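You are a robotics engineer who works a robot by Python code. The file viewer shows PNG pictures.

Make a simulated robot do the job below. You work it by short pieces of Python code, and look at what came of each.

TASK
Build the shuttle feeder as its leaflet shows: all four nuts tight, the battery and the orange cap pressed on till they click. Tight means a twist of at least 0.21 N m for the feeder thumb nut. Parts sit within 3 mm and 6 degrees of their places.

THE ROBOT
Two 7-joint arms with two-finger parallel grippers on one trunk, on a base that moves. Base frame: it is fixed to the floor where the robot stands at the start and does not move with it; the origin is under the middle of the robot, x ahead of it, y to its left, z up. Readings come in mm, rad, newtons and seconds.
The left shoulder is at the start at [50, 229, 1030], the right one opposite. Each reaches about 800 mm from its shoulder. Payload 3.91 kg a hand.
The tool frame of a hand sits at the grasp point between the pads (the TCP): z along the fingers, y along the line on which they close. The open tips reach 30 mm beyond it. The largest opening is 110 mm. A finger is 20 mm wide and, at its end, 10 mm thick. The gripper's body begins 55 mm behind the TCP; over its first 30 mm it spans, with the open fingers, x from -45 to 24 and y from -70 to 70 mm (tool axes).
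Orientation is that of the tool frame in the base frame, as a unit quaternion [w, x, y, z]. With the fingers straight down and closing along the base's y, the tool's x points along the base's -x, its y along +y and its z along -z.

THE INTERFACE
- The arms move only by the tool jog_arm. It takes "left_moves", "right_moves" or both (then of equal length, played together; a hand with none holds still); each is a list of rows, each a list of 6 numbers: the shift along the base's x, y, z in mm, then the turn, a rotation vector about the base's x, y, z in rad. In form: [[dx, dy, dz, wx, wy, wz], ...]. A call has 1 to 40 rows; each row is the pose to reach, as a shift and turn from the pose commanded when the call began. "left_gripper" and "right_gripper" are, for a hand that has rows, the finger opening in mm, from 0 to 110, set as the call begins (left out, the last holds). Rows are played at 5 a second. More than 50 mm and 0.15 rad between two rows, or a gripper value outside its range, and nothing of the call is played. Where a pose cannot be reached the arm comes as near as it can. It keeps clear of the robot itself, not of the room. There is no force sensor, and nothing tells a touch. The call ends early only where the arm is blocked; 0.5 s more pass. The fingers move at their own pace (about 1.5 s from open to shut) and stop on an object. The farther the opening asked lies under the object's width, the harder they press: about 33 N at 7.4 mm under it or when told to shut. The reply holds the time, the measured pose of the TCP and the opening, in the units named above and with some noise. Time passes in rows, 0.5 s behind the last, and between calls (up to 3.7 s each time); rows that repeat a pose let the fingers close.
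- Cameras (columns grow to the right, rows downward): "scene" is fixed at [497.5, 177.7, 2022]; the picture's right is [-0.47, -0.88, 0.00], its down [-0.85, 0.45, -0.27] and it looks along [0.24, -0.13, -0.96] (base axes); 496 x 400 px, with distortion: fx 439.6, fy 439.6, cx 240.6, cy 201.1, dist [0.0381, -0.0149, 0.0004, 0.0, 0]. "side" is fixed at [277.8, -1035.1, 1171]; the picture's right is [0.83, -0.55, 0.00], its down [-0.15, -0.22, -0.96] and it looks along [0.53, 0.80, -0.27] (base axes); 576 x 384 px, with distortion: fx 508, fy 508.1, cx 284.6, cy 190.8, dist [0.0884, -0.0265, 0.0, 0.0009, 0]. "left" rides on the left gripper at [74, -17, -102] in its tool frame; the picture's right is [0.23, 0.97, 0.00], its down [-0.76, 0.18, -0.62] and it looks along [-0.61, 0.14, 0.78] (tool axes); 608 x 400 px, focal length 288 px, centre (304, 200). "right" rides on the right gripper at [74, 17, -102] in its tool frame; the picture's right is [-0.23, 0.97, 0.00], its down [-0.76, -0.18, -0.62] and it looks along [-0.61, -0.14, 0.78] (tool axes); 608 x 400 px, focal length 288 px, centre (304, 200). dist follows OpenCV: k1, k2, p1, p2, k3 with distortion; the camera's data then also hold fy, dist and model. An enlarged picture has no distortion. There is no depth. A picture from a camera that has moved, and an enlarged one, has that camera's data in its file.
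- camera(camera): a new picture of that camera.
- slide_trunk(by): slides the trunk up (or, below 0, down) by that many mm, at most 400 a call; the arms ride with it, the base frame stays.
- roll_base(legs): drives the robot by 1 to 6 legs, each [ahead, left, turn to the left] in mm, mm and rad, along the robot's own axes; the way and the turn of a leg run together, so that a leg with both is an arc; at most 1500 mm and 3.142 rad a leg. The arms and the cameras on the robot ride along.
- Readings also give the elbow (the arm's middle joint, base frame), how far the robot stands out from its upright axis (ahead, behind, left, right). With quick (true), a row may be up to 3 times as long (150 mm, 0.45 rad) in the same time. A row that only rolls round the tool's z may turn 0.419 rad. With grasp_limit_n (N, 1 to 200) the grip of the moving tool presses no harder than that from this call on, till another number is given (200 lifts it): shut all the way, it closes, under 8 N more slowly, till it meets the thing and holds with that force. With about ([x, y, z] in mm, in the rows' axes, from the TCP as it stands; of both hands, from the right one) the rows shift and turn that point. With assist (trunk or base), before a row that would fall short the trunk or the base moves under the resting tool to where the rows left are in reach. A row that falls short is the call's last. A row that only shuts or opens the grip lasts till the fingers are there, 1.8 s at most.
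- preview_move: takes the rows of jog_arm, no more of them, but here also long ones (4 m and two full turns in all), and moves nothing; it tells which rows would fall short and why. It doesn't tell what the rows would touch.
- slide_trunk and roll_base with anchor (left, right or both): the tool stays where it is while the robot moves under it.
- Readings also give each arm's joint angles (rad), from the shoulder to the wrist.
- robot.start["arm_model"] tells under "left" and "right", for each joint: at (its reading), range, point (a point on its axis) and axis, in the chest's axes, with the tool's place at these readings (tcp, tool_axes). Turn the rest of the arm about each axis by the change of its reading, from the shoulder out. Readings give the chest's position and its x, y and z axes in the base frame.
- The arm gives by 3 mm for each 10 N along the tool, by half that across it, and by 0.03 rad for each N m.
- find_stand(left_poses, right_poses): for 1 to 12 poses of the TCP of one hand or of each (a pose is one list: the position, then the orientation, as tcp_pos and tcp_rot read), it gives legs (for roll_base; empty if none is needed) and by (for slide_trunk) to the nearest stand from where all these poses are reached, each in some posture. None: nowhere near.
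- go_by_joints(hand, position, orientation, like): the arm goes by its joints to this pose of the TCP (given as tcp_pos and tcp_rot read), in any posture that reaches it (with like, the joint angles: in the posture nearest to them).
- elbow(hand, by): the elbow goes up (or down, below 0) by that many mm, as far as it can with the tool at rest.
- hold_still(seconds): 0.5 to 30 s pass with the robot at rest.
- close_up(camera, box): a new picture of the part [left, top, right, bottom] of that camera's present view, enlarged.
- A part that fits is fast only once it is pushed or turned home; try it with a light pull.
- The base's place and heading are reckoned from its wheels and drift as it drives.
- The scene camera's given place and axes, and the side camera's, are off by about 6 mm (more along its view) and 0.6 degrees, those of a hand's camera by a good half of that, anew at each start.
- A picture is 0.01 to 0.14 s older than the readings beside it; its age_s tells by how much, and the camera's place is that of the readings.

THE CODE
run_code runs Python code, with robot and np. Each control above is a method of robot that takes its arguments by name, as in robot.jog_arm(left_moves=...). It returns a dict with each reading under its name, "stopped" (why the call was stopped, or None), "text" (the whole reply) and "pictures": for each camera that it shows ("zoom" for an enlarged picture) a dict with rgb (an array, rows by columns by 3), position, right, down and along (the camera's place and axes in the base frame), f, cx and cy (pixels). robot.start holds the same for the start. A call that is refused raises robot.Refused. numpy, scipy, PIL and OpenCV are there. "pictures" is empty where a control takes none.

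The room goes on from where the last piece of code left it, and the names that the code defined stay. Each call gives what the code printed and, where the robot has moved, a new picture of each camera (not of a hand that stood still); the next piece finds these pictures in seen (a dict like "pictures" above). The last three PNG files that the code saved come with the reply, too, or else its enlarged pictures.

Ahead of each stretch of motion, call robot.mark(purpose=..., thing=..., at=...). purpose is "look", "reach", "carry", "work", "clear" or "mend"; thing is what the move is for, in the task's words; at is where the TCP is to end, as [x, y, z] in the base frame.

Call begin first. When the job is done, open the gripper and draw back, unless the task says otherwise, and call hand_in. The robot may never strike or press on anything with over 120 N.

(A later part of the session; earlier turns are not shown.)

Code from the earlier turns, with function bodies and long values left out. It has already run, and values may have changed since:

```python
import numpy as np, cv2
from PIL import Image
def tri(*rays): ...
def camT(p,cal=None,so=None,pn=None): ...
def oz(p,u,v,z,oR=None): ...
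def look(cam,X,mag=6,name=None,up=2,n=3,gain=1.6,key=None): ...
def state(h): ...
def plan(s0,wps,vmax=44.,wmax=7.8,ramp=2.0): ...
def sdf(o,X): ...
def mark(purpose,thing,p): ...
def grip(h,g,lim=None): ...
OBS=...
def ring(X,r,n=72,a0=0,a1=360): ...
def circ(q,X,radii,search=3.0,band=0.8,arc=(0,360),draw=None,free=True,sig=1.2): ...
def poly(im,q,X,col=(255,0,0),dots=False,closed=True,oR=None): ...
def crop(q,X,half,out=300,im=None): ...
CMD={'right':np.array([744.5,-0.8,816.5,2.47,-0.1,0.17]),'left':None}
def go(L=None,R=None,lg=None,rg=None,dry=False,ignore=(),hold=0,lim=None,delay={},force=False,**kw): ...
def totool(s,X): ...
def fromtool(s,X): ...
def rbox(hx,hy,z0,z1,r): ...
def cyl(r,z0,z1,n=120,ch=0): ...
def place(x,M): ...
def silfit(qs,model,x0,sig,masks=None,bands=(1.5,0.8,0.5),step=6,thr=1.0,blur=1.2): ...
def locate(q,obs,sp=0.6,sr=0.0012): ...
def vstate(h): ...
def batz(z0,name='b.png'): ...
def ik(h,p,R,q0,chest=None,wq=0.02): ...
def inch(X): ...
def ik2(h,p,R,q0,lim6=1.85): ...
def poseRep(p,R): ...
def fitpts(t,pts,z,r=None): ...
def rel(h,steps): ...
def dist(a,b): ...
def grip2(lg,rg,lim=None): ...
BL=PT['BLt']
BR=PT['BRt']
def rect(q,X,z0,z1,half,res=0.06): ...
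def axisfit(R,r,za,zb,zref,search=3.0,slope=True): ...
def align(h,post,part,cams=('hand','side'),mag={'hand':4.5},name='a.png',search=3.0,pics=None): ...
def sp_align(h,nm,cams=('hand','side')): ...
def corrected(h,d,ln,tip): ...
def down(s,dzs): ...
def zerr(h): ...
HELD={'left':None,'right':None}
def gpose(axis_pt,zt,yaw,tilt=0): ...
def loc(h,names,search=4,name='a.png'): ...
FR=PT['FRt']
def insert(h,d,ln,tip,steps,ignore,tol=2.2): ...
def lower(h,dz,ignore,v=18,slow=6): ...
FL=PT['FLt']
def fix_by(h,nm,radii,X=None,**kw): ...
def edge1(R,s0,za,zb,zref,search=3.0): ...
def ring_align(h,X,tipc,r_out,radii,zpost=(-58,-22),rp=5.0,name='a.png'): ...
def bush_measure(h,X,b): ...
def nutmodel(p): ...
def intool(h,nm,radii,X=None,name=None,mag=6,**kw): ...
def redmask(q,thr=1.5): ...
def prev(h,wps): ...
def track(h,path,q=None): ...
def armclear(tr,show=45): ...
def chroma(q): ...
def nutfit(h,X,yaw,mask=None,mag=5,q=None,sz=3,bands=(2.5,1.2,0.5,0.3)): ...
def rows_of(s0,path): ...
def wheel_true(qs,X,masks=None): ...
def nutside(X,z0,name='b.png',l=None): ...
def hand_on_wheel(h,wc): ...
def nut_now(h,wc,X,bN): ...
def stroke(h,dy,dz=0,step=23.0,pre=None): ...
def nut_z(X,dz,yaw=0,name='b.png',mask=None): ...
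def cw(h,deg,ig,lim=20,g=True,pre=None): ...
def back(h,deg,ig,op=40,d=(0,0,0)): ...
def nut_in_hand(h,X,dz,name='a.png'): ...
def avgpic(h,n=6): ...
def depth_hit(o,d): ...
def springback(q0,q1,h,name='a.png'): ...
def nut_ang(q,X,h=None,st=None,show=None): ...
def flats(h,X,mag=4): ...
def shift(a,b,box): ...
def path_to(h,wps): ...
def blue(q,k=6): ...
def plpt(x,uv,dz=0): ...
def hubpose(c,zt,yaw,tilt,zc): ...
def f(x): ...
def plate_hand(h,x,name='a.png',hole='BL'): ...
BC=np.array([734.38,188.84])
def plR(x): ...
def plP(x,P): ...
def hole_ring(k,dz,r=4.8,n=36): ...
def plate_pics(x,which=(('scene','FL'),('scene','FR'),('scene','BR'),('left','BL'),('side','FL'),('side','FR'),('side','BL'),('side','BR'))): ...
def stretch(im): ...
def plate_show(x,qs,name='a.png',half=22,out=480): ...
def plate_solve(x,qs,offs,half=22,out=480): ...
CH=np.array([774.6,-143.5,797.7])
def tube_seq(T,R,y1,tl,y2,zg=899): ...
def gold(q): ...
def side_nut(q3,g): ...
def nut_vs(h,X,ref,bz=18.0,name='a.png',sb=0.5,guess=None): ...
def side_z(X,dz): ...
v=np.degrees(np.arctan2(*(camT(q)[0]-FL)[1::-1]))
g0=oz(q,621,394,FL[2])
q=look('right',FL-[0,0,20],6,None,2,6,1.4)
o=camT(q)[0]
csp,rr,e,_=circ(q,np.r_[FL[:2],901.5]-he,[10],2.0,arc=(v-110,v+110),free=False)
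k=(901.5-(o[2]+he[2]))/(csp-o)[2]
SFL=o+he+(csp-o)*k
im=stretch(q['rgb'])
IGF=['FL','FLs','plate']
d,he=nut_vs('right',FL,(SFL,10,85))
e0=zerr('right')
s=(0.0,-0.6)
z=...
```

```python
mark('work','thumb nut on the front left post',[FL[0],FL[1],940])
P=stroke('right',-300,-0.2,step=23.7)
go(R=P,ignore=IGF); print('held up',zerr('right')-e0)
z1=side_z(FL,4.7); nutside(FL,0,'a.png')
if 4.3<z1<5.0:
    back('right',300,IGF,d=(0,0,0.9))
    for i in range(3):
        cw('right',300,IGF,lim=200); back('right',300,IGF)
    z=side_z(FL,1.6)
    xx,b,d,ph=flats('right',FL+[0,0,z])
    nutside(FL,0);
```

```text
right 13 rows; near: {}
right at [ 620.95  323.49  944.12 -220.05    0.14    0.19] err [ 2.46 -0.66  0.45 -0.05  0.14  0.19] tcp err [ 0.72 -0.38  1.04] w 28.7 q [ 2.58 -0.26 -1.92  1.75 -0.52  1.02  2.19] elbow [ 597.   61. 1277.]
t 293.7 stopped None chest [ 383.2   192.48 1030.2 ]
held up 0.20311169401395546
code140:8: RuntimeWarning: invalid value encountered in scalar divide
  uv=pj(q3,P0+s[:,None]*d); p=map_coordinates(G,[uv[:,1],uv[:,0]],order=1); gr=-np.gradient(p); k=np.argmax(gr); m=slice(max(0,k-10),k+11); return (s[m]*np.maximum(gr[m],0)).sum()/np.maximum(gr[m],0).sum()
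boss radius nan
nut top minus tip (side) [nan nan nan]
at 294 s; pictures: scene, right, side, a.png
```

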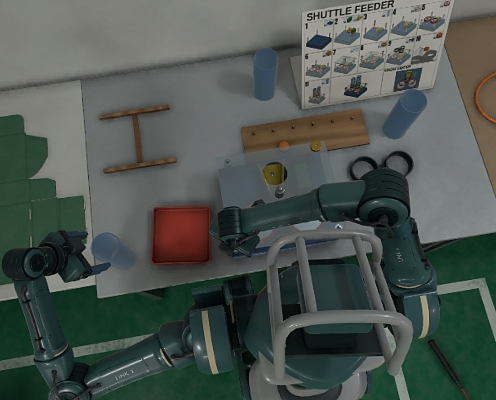

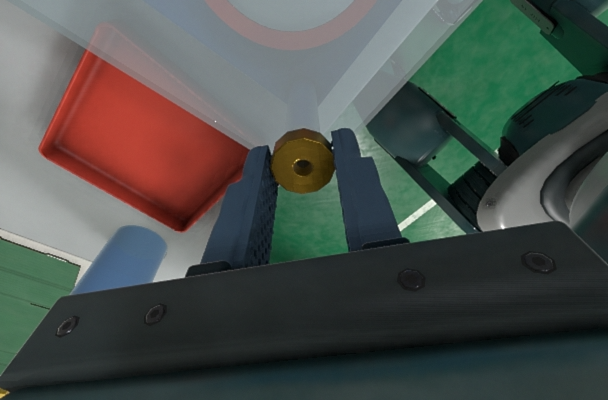

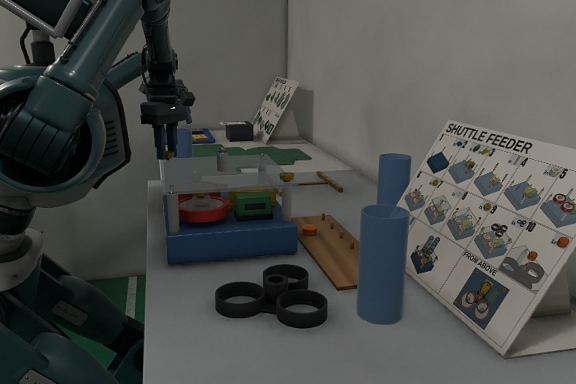

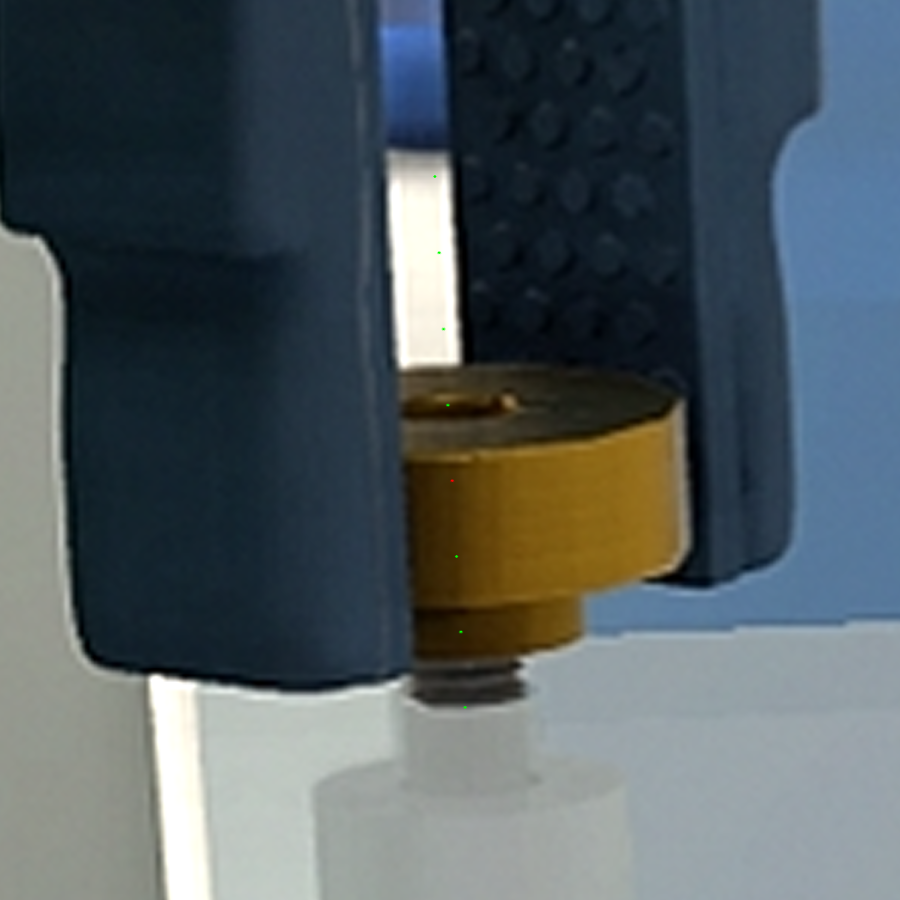

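```python
mark('work','thumb nut on the front left post',[FL[0],FL[1],940])
back('right',300,IGF,d=(0,0,0.7))
for i in range(3):
    cw('right',300,IGF,lim=200); back('right',300,IGF)
z=side_z(FL,1.6)
xx,b,d,ph=flats('right',FL+[0,0,z])
nutside(FL,0);
```

```text
right 14 rows; near: {}
right at [621.87 323.82 944.38  80.04   0.02   0.13] err [ 3.38 -0.33  0.    0.04  0.02  0.13] tcp err [ 1.86  0.32 -0.76] w 40.1 q [ 1.79 -0.19 -1.39  1.75 -1.33  1.67 -2.57] elbow [ 723.   42. 1104.]
t 297.2 stopped None chest [ 382.5   192.67 1029.8 ]
right 14 rows; near: {}
right at [ 620.41  324.04  943.79 -220.24    0.19    0.15] err [ 1.93 -0.12  0.46 -0.24  0.19  0.15] tcp err [ 1.8  -0.44  0.38] w 27.1 q [ 2.54 -0.25 -1.9   1.75 -0.57  1.04  2.23] elbow [ 605.   55. 1271.]
t 300.9 stopped None chest [ 382.44  192.54 1029.4 ]
right 14 rows; near: {}
right at [620.16 324.16 943.12  80.3    0.1    0.03] err [ 1.67  0.01 -0.21  0.3   0.1   0.03] tcp err [ 2.94 -1.32  0.28] w 39.8 q [ 1.78 -0.19 -1.39  1.75 -1.34  1.67 -2.57] elbow [ 724.   41. 1098.]
t 304.4 stopped None chest [ 382.76  191.91 1032.3 ]
right 14 rows; near: {}
right at [ 619.27  322.66  942.92 -219.91   -0.08    0.25] err [ 0.78 -1.49  0.63  0.09 -0.08  0.25] tcp err [ 0.47 -0.89  0.62] w 28.8 q [ 2.54 -0.25 -1.89  1.75 -0.58  1.04  2.24] elbow [ 607.   55. 1269.]
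t 307.8 stopped None chest [ 381.81  192.22 1031.3 ]
right 14 rows; near: {}
right at [620.95 324.41 943.16  80.29  -0.05  -0.07] err [ 2.46  0.25  0.87  0.29 -0.05 -0.07] tcp err [1.64 0.35 0.73] w 39.6 q [ 1.78 -0.2  -1.38  1.75 -1.35  1.68 -2.57] elbow [ 722.   43. 1096.]
t 311.4 stopped None chest [ 381.55  192.34 1031.1 ]
right 14 rows; near: {}
right at [ 619.03  323.53  942.52 -219.91    0.17    0.33] err [ 0.54 -0.62  1.27  0.09  0.17  0.33] tcp err [ 0.57 -1.17  0.37] w 28.5 q [ 2.52 -0.24 -1.88  1.75 -0.61  1.05  2.25] elbow [ 610.   55. 1267.]
t 314.9 stopped None chest [ 381.71  192.19 1028.5 ]
right 14 rows; near: {}
right at [620.02 324.26 942.65  80.26   0.17   0.21] err [1.53 0.1  1.41 0.26 0.17 0.21] tcp err [ 2.43  0.51 -0.03] w 39.7 q [ 1.77 -0.2  -1.38  1.75 -1.35  1.68 -2.56] elbow [ 727.   41. 1093.]
t 318.3 stopped None chest [ 382.    192.28 1028.6 ]
boss radius 7.74
nut top minus tip (side) [-0.    0.    1.82]
right nut [620.52 324.64 923.37  95.59] [(149, 0.128)] tool [-0.41 -0.5  19.29] flats off by 0.3
corners at (res,deg) [[0.03, 14.25], [0.03, 13.25]]
turn the hand by 9.0 to meet the flats
at 318 s; pictures: scene, right, side, b.png
```

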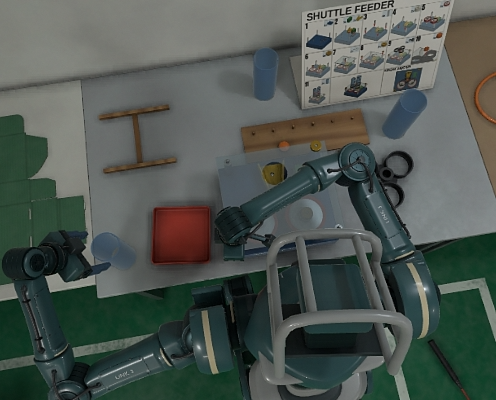

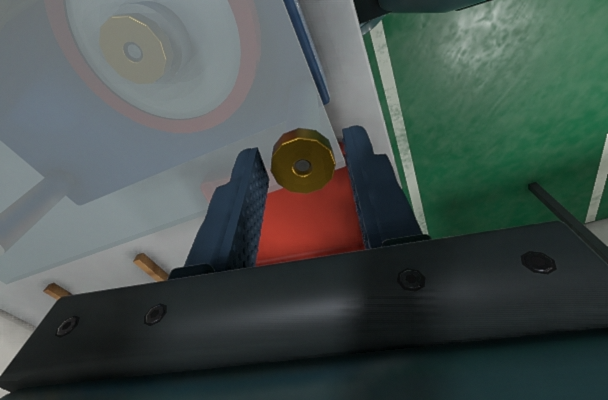

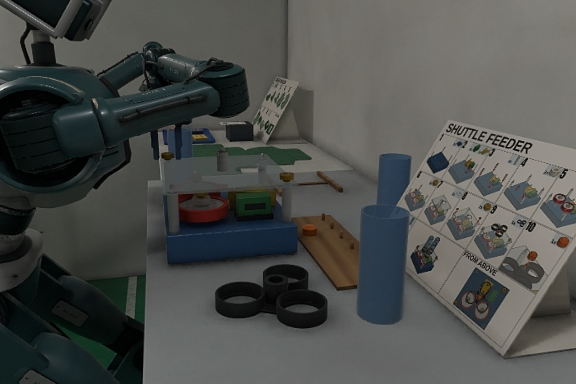

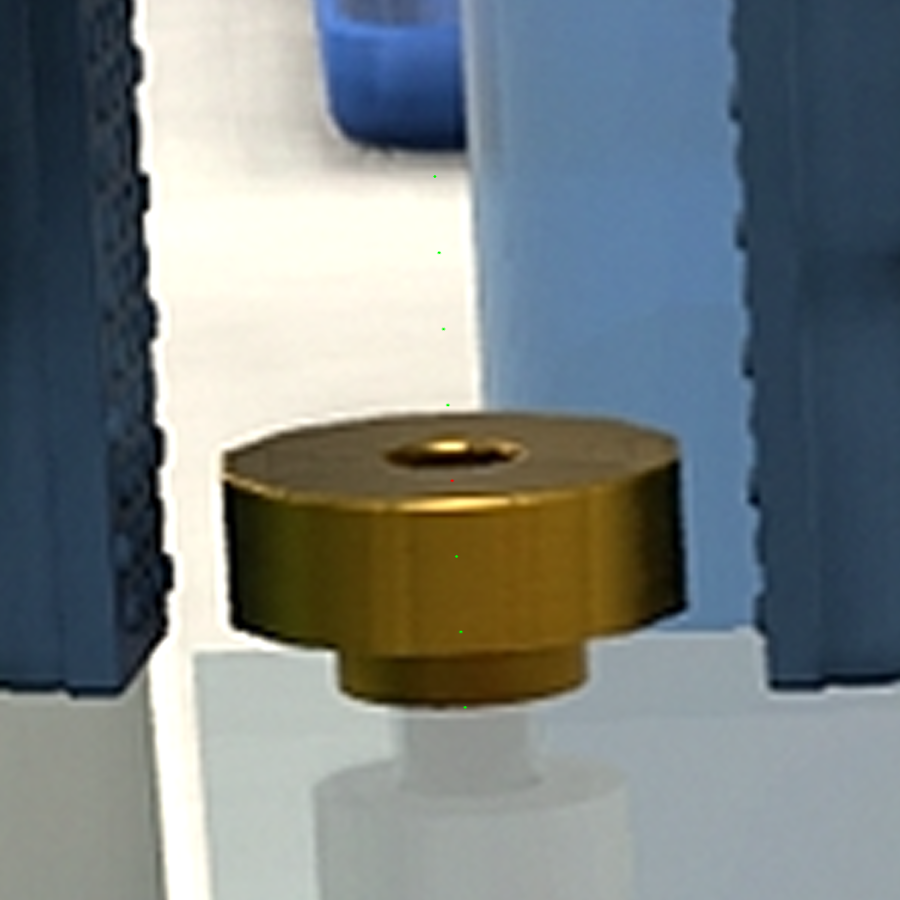

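```python
mark('work','thumb nut on the front left post',[FL[0],FL[1],940])
P=stroke('right',-311.5,-0.7,step=23.7); P=np.vstack([CMD['right'],CMD['right'],P])
go(R=P,rg=0,lim=200,ignore=IGF)
qL=avgpic('right')
xx,b,d,ph=flats('right',FL+[0,0,0.9])
nutside(FL,0);
```

```text
right 16 rows; near: {}
right at [ 619.5   323.24  940.43 -231.02   -0.06    0.29] err [ 1.01 -0.91 -0.12  0.48 -0.06  0.29] tcp err [ 1.64 -0.28 -0.33] w 29.3 q [ 2.53 -0.25 -1.89  1.75 -0.59  1.04  2.44] elbow [ 607.   56. 1269.]
t 322.4 stopped None chest [ 383.08  191.59 1030.7 ]
right nut [ 618.28  326.07  917.63 -230.51] [(97, 0.072)] tool [-3.   -0.95 22.79] flats off by -14.5
corners at (res,deg) [[0.02, 23.5], [0.26, 3.25]]
turn the hand by -0.5 to meet the flats
at 322 s; pictures: scene, right, side, b.png
```

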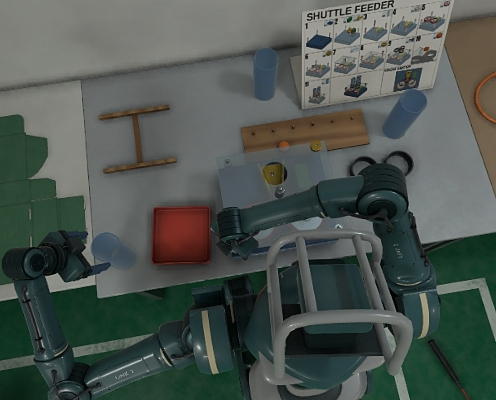

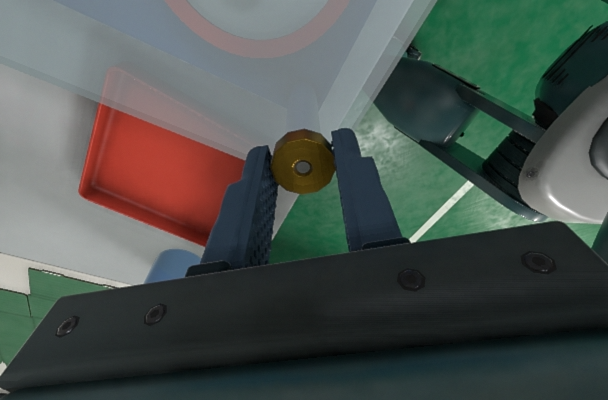

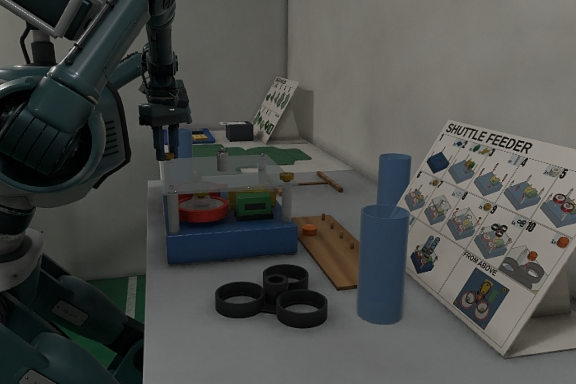

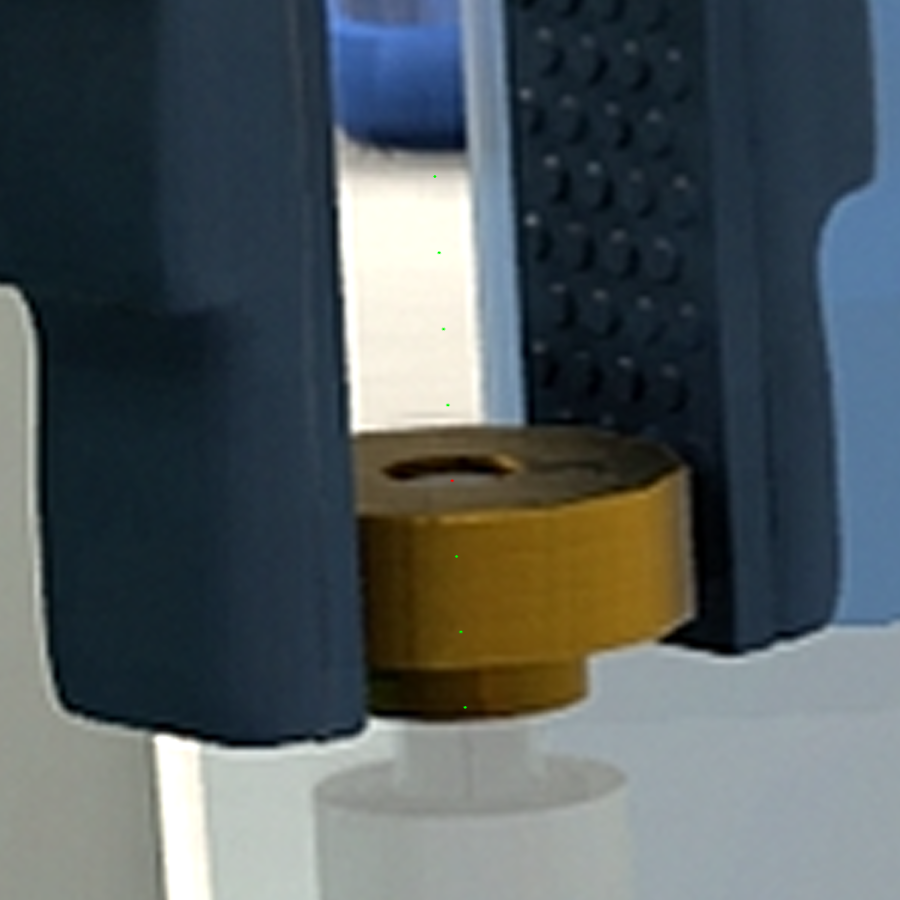

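```python
ts=[]
for nm,X in (('BL',BL),('FR',FR),('BR',BR)):
    for cam in ('side','scene'):
        q=look(cam,X,6,None,2,3,1.6); t=crop(q,X-[0,0,5],24,400); t['rgb']=stretch(t['rgb']); poly(t['rgb'],t,ring(X,2.95,16),dots=True); ts.append(t['rgb'])
Image.fromarray(np.vstack([np.hstack(ts[0::2]),np.hstack(ts[1::2])])).save('a.png')
st=state('right'); X=fromtool(st,[0,0,18.5]); q=look('right',X,4,None,2,3,1.3); cc,rr,e,_=circ(q,X,[4.38],2.5); print(totool(st,cc),rr,e); nut_ang(q,cc); print(st)
Image.fromarray(q['rgb']).save('b.png')
```

```text
[-0.08 -0.22 18.5 ] [4.38] 0.023142694052907864
corners at (res,deg) [[0.01, 23.5], [0.18, 2.25]]
[ 619.5   323.24  940.43 -231.02   -0.06    0.29]
at 322 s; pictures: a.png, b.png
```

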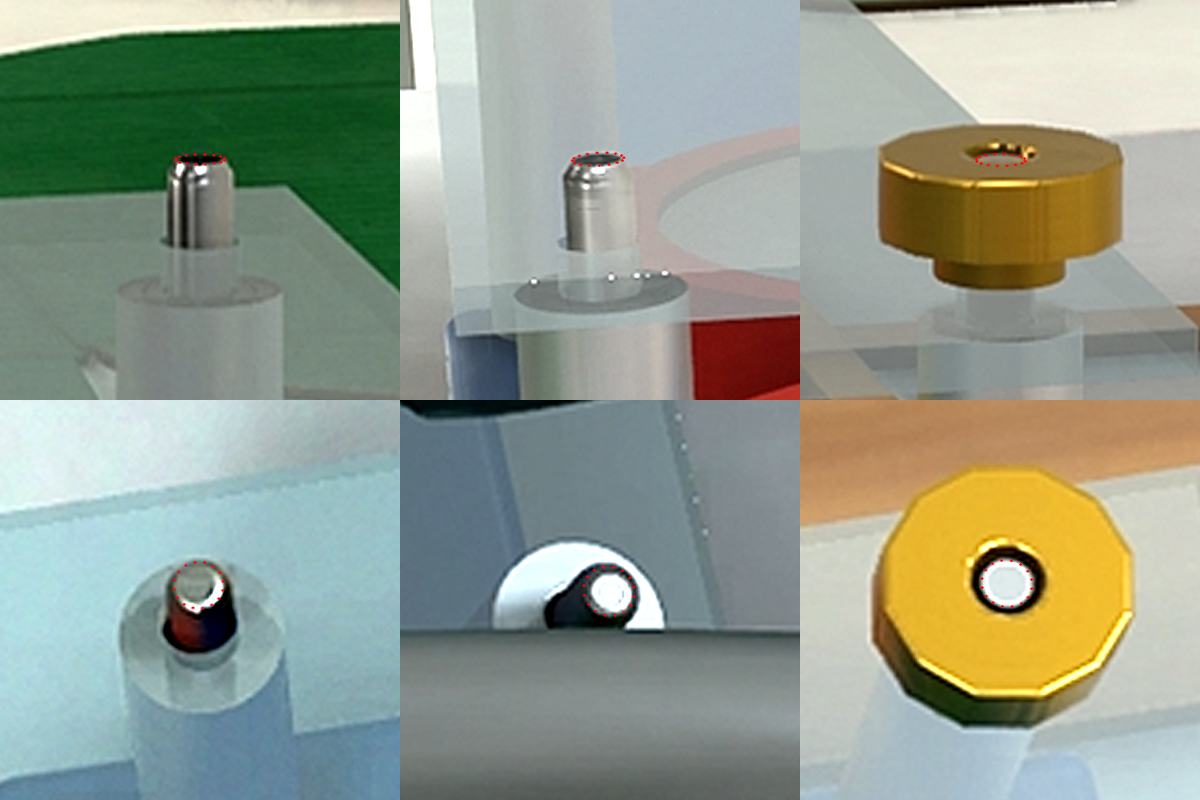

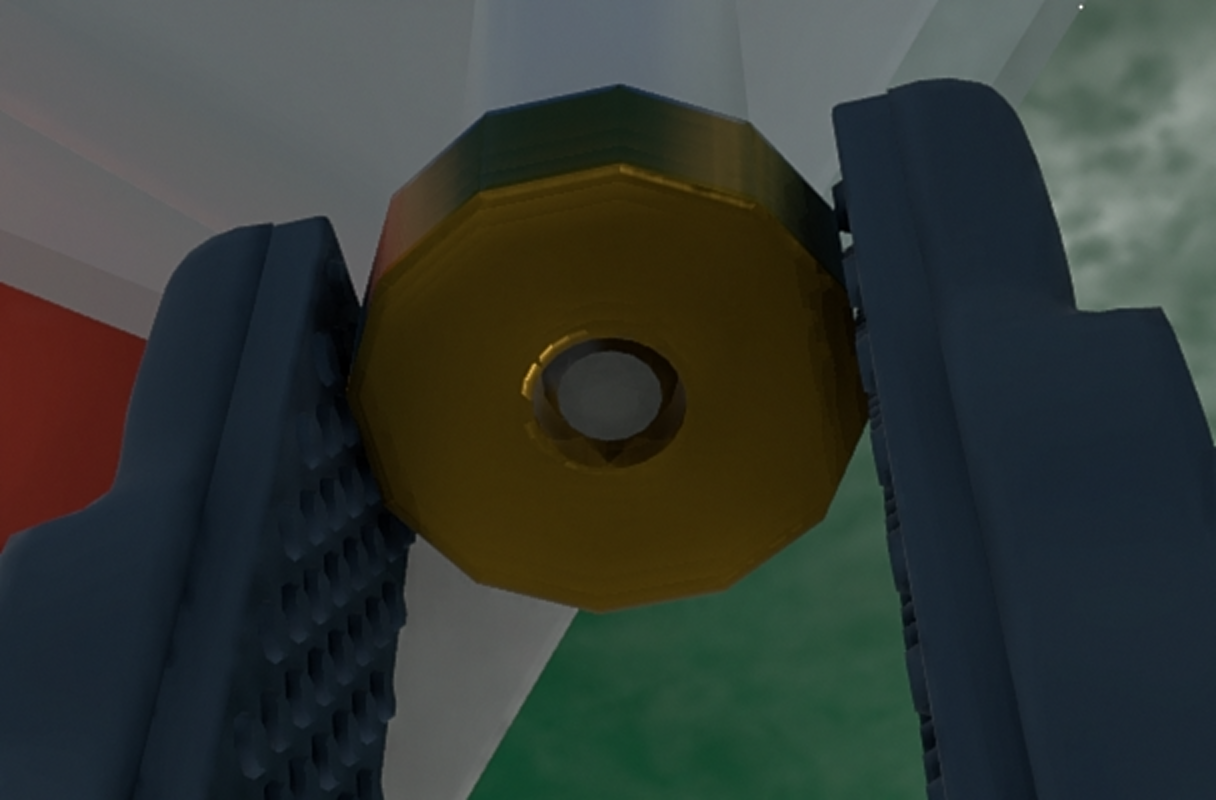

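```python
mark('work','thumb nut on the front left post',[FL[0],FL[1],940])
go(R=stroke('right',-10,0,step=23.7),ignore=IGF)
qL=avgpic('right')
st=state('right'); X=fromtool(st,[0,0,18.5]); q=look('right',X,4,None,2,3,1.3); cc,rr,e,_=circ(q,X,[4.38],2.5); print(totool(st,cc),rr,e); nut_ang(q,cc); print(st)
Image.fromarray(q['rgb']).save('a.png'); nutside(FL,0);
```

```text
right 1 rows; near: {}
right at [ 619.56  324.05  941.25 -241.59    0.14    0.11] err [ 1.07 -0.11  0.7  -0.09  0.14  0.11] tcp err [ 1.67 -0.06 -0.33] w 28.5 q [ 2.57 -0.26 -1.92  1.75 -0.53  1.02  2.58] elbow [ 601.   62. 1272.]
t 323.5 stopped None chest [ 383.01  191.47 1030.7 ]
[ 0.1  -0.25 18.5 ] [4.37] 0.019457931664415555
corners at (res,deg) [[0.04, 23.25], [0.24, 15.0]]
[ 619.56  324.05  941.25 -241.59    0.14    0.11]
at 324 s; pictures: scene, right, side, a.png, b.png
```

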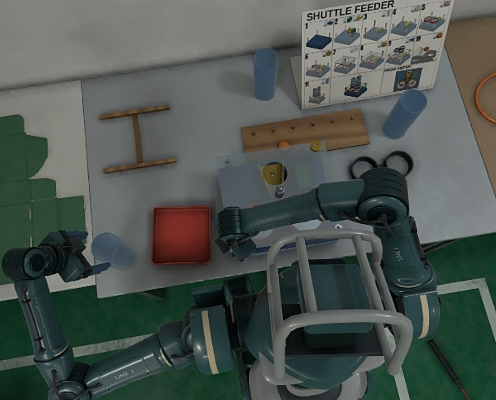

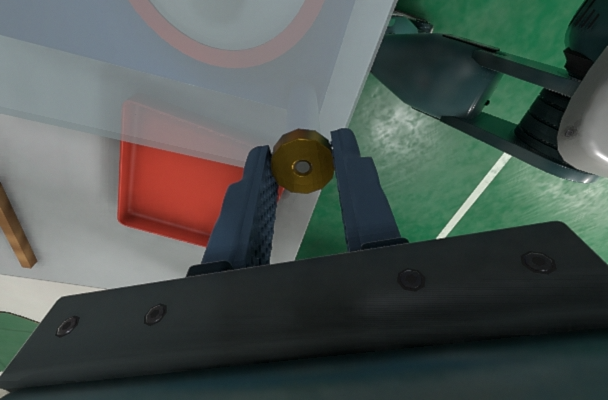

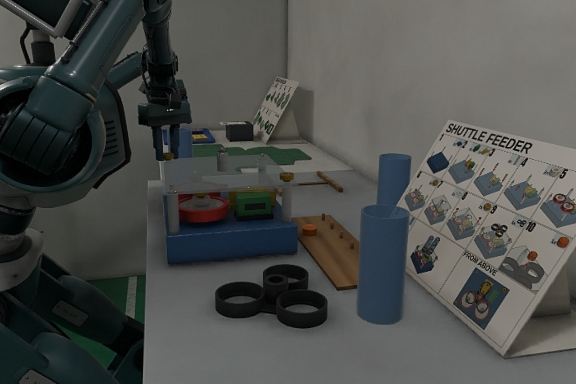

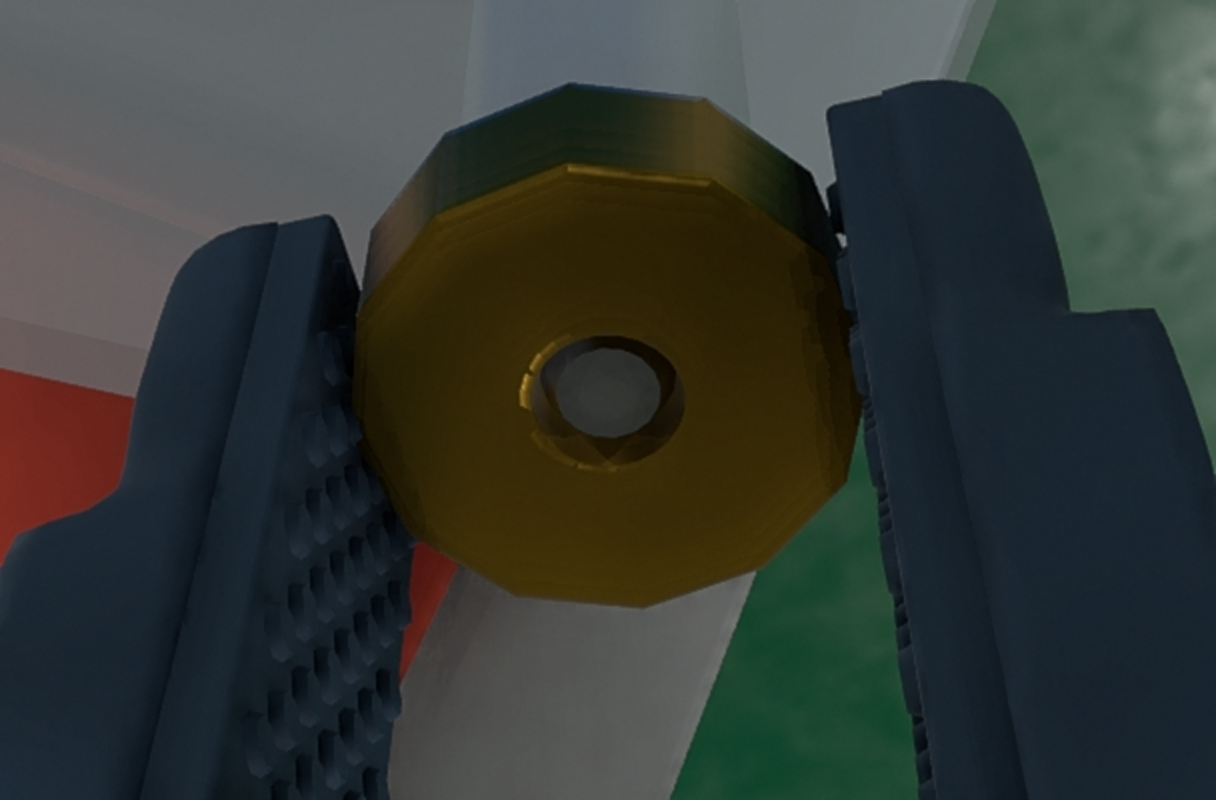

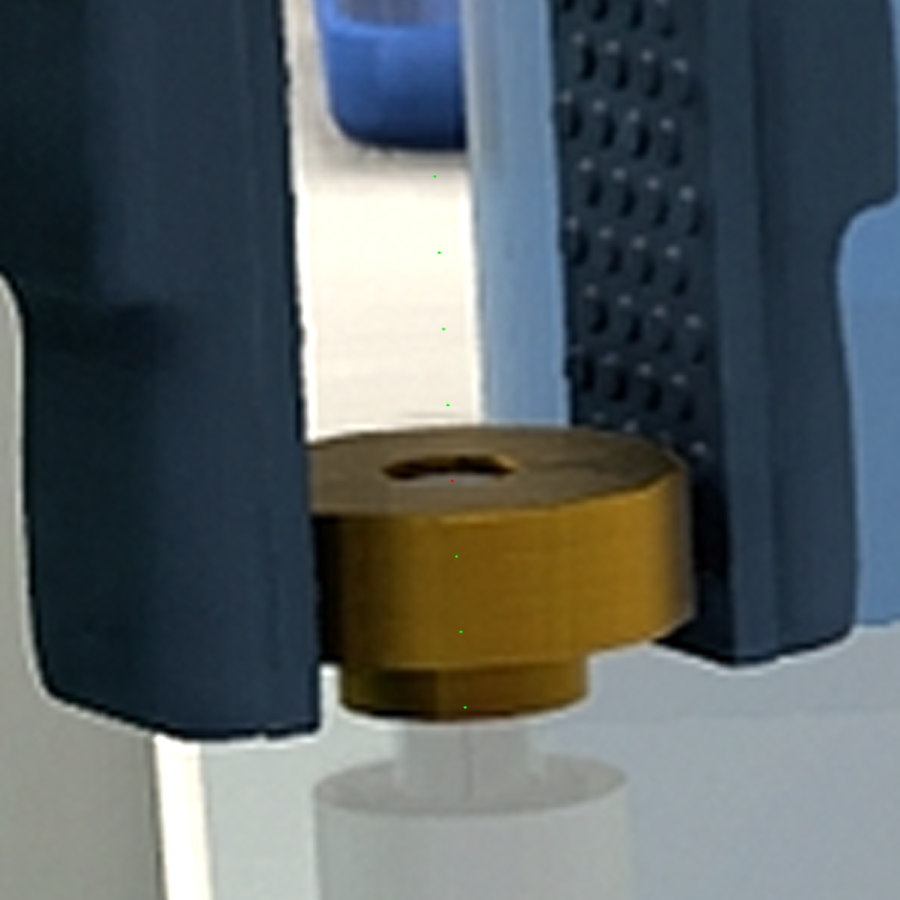

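```python
CRs={1:np.array([804.8,-90.2,782.5]),2:np.array([804.4,-196.3,782.5]),3:np.array([714.4,-143.2,782.5])}
qs=look('scene',CH-[0,0,20],6,None,2,5,2.6); qd=look('side',CH-[0,0,20],3.5,None,3,5,2.8)
ims=[qs['rgb'].copy(),qd['rgb'].copy()]; res={}
for k,X,rad in [(0,CH,[19,12.4])]+[(k,X,[39,35.3]) for k,X in CRs.items()]:
    cs=[]
    for q,im in zip((qs,qd),ims):
        try:
            cc,rr,e,_=circ(q,X,rad,2.0); cs.append((q,cc)); print(k,cc,rr,round(e,3)); [poly(im,q,ring(cc,r,48),dots=True) for r in rr]
        except Exception as ex: print(k,ex)
    if len(cs)==2: res[k]=tri(*[ (camT(q)[0],(cc-camT(q)[0])/np.linalg.norm(cc-camT(q)[0])) for q,cc in cs]); print('  ->',res[k])
Image.fromarray(ims[0]).save('a.png'); Image.fromarray(ims[1]).save('b.png')
```

```text
0 [ 775.77 -143.17  797.7 ] [19.34 12.25] 0.18
0 [ 774.37 -143.8   797.7 ] [20.05 12.5 ] 0.035
  -> (array([ 775.15, -143.11,  797.53]), [0.6387240727678899, 0.6387240727678001])
1 [804.3  -91.39 782.5 ] [40.38 36.65] 0.027
1 [804.18 -92.18 782.5 ] [39.02 35.35] 0.136
  -> (array([804.38, -91.5 , 782.18]), [0.01950041400718373, 0.01950041400716657])
2 [ 804.17 -195.42  782.5 ] [40.33 36.59] 0.031
2 [ 804.33 -197.27  782.5 ] [40.   36.21] 0.094
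  -> (array([ 804.6 , -195.82,  781.65]), [0.16092322748661958, 0.16092322748669985])
3 [ 713.18 -143.19  782.5 ] [38.74 35.12] 0.178
3 [ 714.62 -143.44  782.5 ] [38.47 35.16] 0.169
  -> (array([ 713.95, -143.35,  782.29]), [0.702315382396509, 0.7023153823961973])
at 324 s; pictures: a.png, b.png
```

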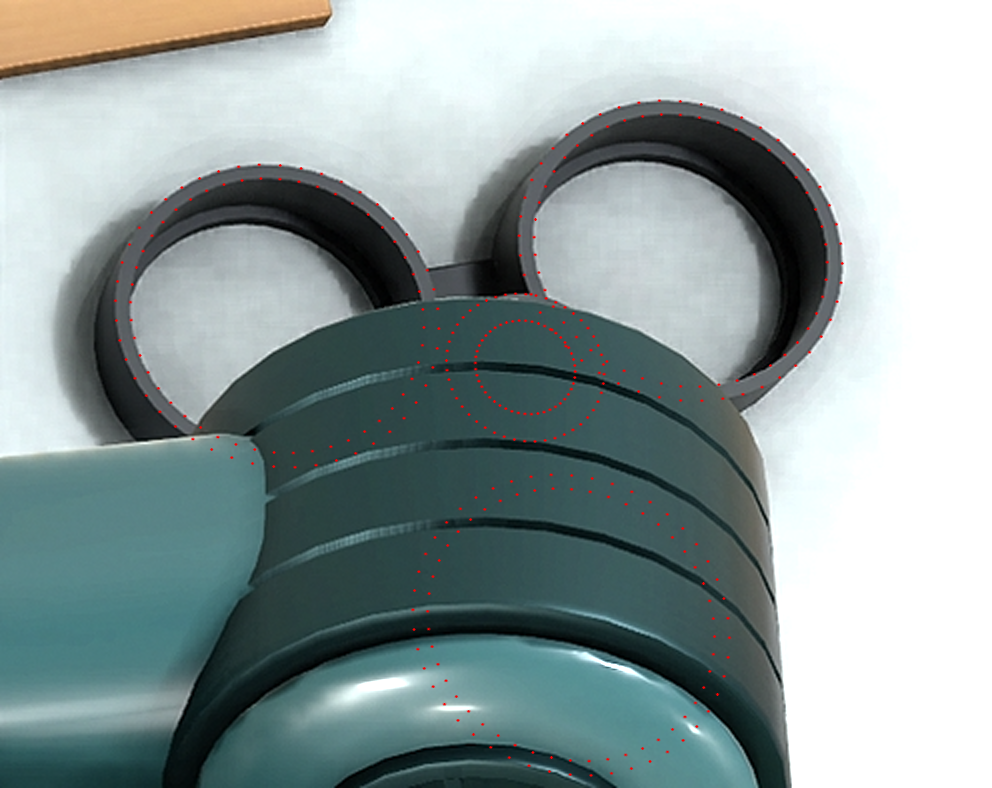

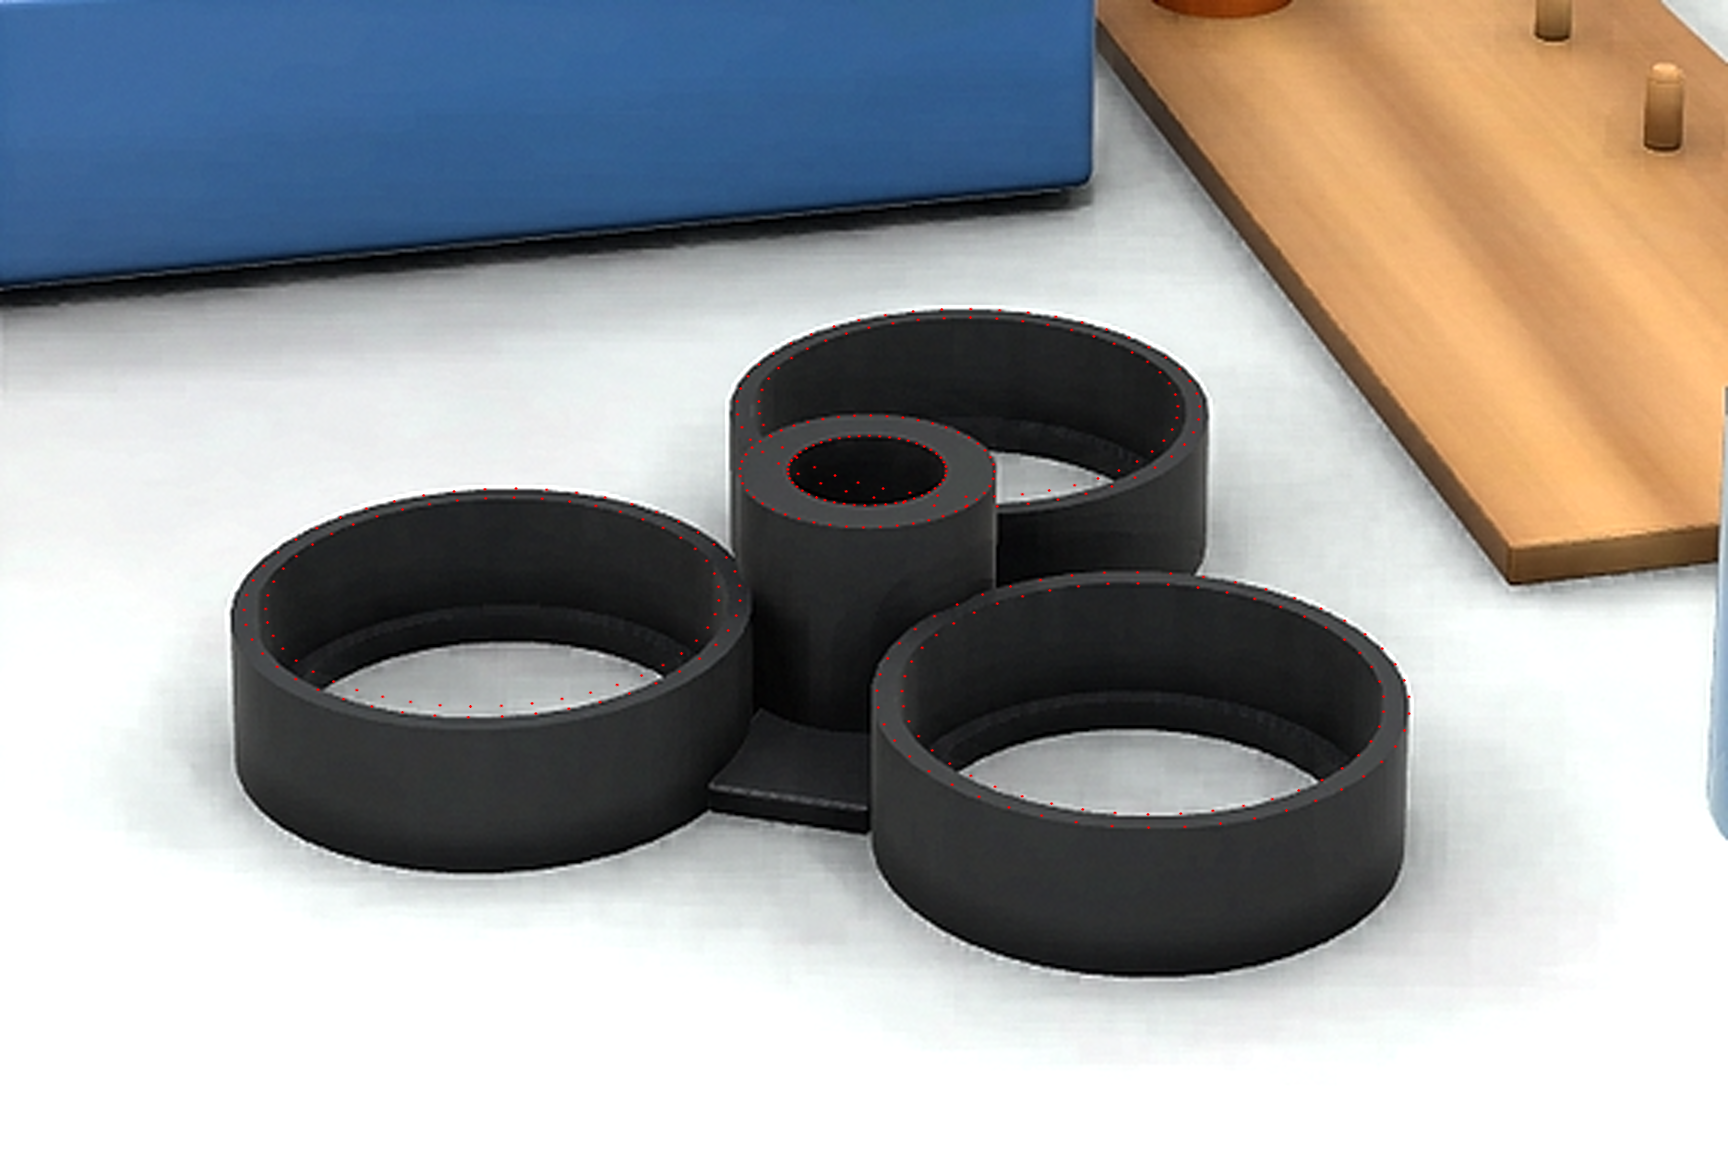

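```python
HELD['right']=None; OBS['FLn']=('c',FL[0],FL[1],15,922.5)
CH=np.array([774.3,-143.45,797.5]); OBS['CH']=('c',CH[0],CH[1],20,797.5)
for k,a in ((1,60),(2,-60),(3,180)): OBS['CR%d'%k]=('c',CH[0]+60*np.cos(np.radians(a)),CH[1]+60*np.sin(np.radians(a)),40.4,782.5)
c=CMD['right']
Rw=[(c[:3]+[0,0,52],c[3]+2,0,0,dict(r=22)),([690,30,995],-222,0,0,dict(r=70)),([CH[0]-2,CH[1],915],-211,0,0,dict(r=60)),([CH[0]-2,CH[1],838],-210,0,0)]
mark('reach','carousel by its hub',[CH[0],CH[1],814.5])
go(R=Rw,rg=56,delay={'right':2},dry=True)
print(armclear(track('right',plan(c,Rw))))
```

```text
right 18 rows; near: {'finger/CH': (12.6, 18.0), 'finger/plate': (3.0, 0.0), 'finger/FLn': (10.9, 0.0)}
{}
at 324 s; pictures: scene, side
```

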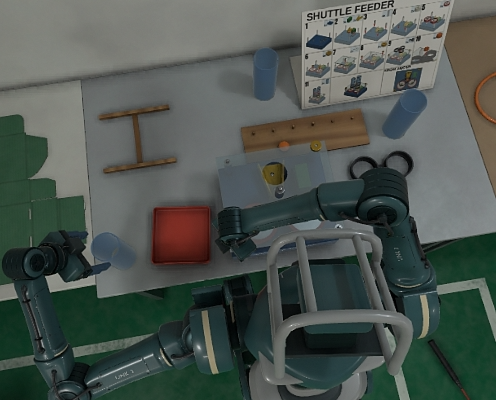

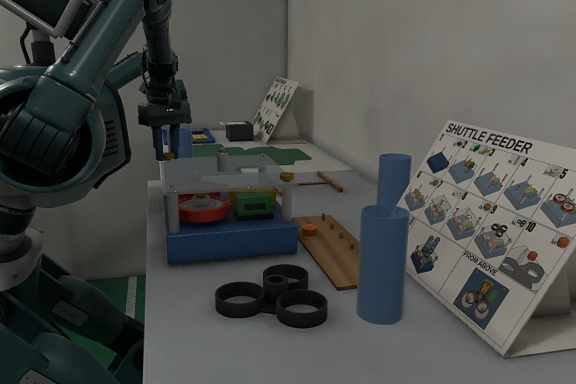

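```python
go(R=Rw,rg=56,delay={'right':2})
st=state('right'); q=look('right',CH-[0,0,8],1.6,None,2,4,2.4); im=q['rgb'].copy(); obs=[]
CRs={a:np.array([CH[0]+60*np.cos(np.radians(a-0.07)),CH[1]+60*np.sin(np.radians(a-0.07)),782.5]) for a in (60,-60,180)}
for k,X,rad in [(0,CH,[20,12.5])]+[(k,X,[40.4,36.6]) for k,X in CRs.items()]:
    try:
        cc,rr,e,_=circ(q,X,rad,3.0); print(k,cc-X,rr,round(e,3)); [poly(im,q,ring(cc,r,48),dots=True) for r in rr]
    except Exception as ex: print(k,ex)
Image.fromarray(im).save('a.png')
q2=look('side',CH+[0,0,0],5,'b.png',2,3,2.4); print(st)
```

```text
right 18 rows; near: {'finger/CH': (12.6, 18.0), 'finger/plate': (3.0, 0.0), 'finger/FLn': (10.9, 0.0)}
right at [ 774.48 -142.95  838.35 -209.94   -0.03   -0.05] err [ 2.18  0.5   0.35  0.06 -0.03 -0.05] tcp err [0.59 0.05 0.88] w 55.5 q [ 2.06  1.23 -2.15  2.   -1.47  1.41  1.24] elbow [ 544. -328. 1076.]
t 328.0 stopped None chest [ 381.5   191.58 1029.4 ]
0 [-0.28  0.61  0.  ] [20.37 12.49] 0.025
60 [-0.23 -0.14  0.  ] [40.03 36.4 ] 0.031
-60 [-0.22  0.81  0.  ] [40.03 36.31] 0.044
180 [0.71 0.23 0.  ] [39.96 36.33] 0.047
[ 774.48 -142.95  838.35 -209.94   -0.03   -0.05]
at 328 s; pictures: scene, right, side, a.png, b.png
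```

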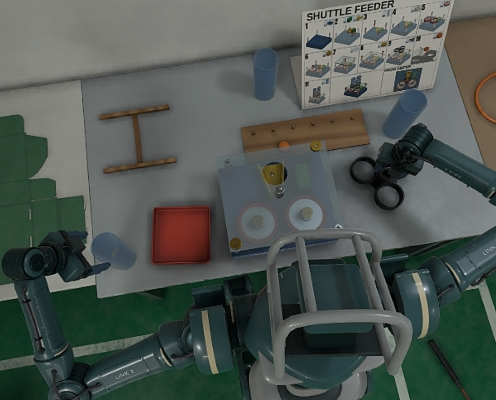

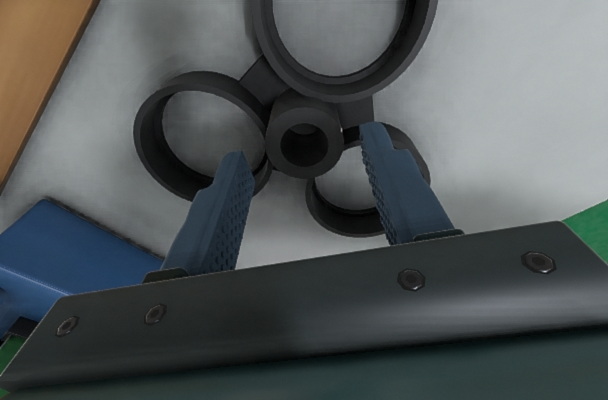

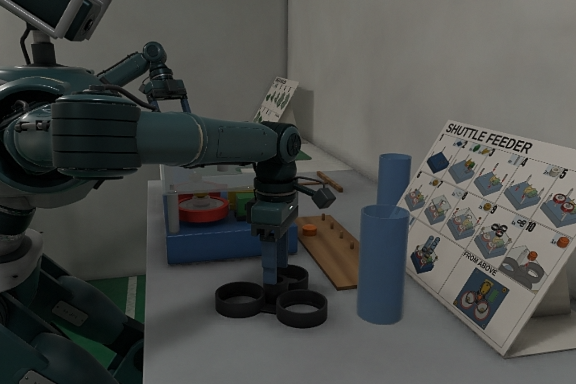

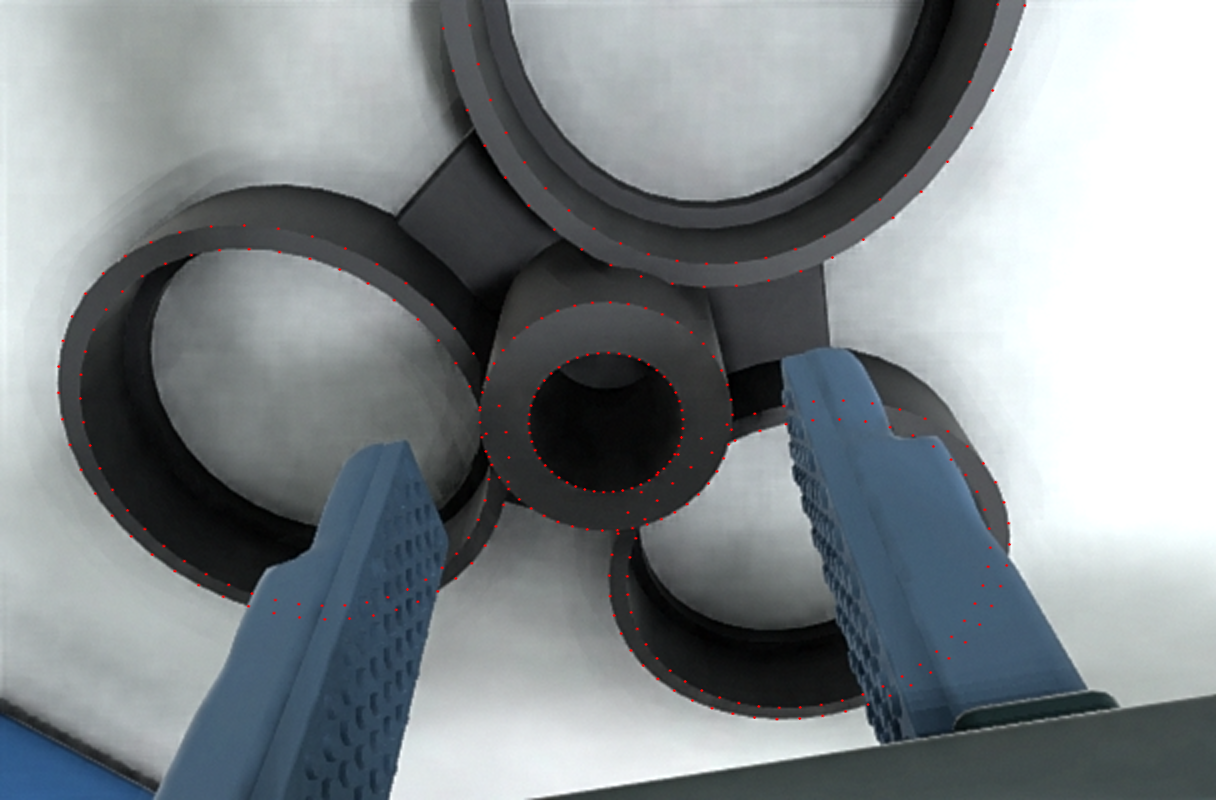

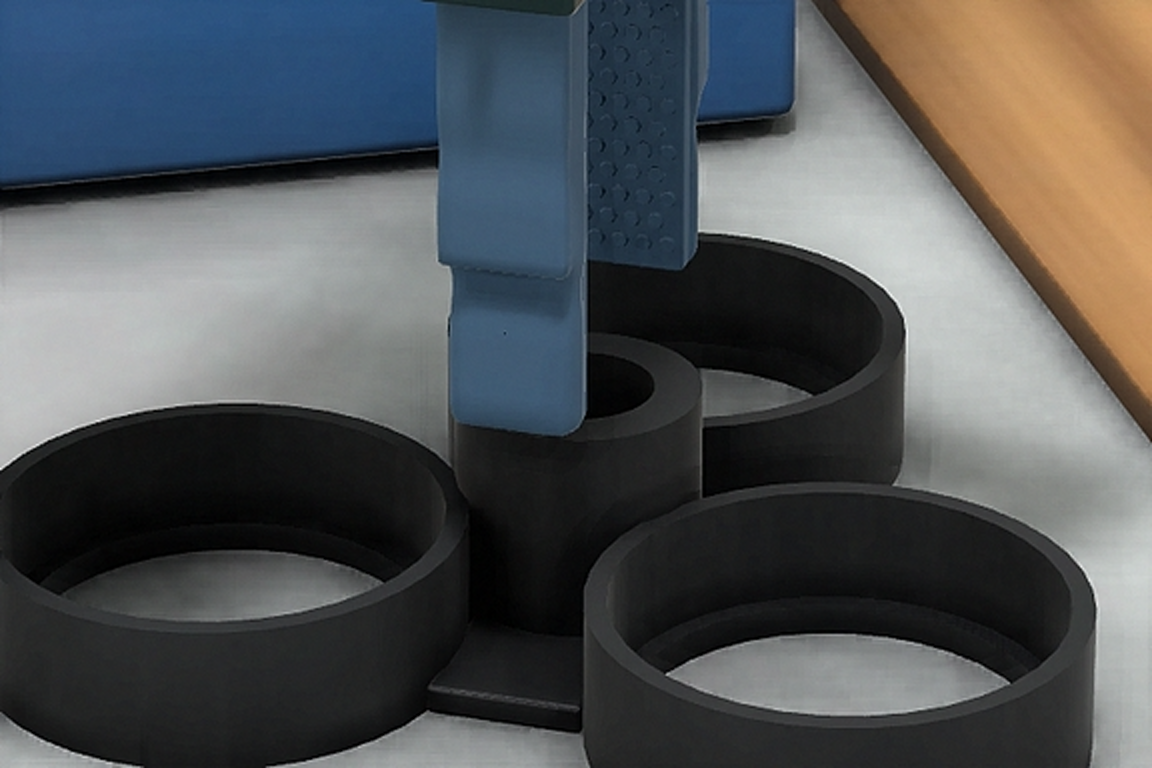

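```python
mark('reach','carousel by its hub',[CH[0],CH[1],814.5])
s=(-0.45,0.1)
go(R=rel('right',[(*s,-6),(*s,-15),(*s,-21),(*s,-24)]),ignore=['CH'])
grip('right',0,200)
st0=state('right'); q=look('right',CH,3,None,2,4,2.4); cc,rr,e,_=circ(q,CH,[12.5],3.0); print('bore',cc-CH,rr,e,'tool',totool(st0,cc)); bC=totool(st0,cc)
q=look('right',CH-[0,0,8],1.4,None,2,4,2.4); im=q['rgb'].copy()
for k,X in CRs.items():
    cc,rr,e,_=circ(q,X-[0,0,0.7],[40.3,36.5],3.0); print(k,cc-X,rr,round(e,3)); [poly(im,q,ring(cc,r,48),dots=True) for r in rr]
Image.fromarray(im).save('a.png')
q2=look('side',CH+[0,0,0],5,'b.png',2,3,2.4)
# the plate's hub
HB=np.r_[BC,947.5]; rays=[]; ts=[]
for cam in ('scene','side'):
    q=look(cam,HB,6,None,2,5,1.6)
    for X,r in ((HB+[0,0,10.9],3.8),(HB,10.9)):
        cc,rr,e,_=circ(q,X,[r],1.0); print(cam,cc-X,rr,round(e,3))
    t=crop(q,HB-[0,0,10],36,700); t['rgb']=stretch(t['rgb']); [poly(t['rgb'],t,ring(HB+[0,0,z],r,36),dots=True) for z,r in ((-40,12),(-1.5,12),(10.9,3.6))]; ts.append(t['rgb'])
Image.fromarray(np.hstack(ts)).save('c.png')
```

```text
right 4 rows; near: {'finger/CR1': (1.5, 4.0), 'finger/CR2': (4.0, 4.0), 'finger/CR3': (1.5, 4.0)}
right at [ 773.8  -142.7   815.01 -209.96   -0.06   -0.03] err [ 1.95  0.65  1.01  0.04 -0.06 -0.03] tcp err [3.24 1.87 0.69] w 55.5 q [ 2.01  1.22 -2.17  2.   -1.51  1.35  1.25] elbow [ 547. -322. 1070.]
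t 329.1 stopped None chest [ 381.59  191.62 1029.4 ]
width 40.1 t 330.2 None
bore [-0.78  1.08  0.  ] [12.55] 0.013177703701728057 tool [-0.39 -0.26 17.68]
60 [-0.6   0.87 -0.7 ] [40.29 36.63] 0.041
-60 [-0.53  1.15 -0.7 ] [40.3  36.56] 0.039
180 [-0.27  0.87 -0.7 ] [40.24 36.55] 0.026
scene [-0.27  0.98  0.  ] [3.91] 0.059
scene [0.42 1.07 0.  ] [10.97] 0.077
side [ 0.76 -1.1   0.  ] [3.62] 0.153
side [ 0.64 -1.34  0.  ] [10.95] 0.204
at 330 s; pictures: scene, right, side, a.png, b.png, c.png
```

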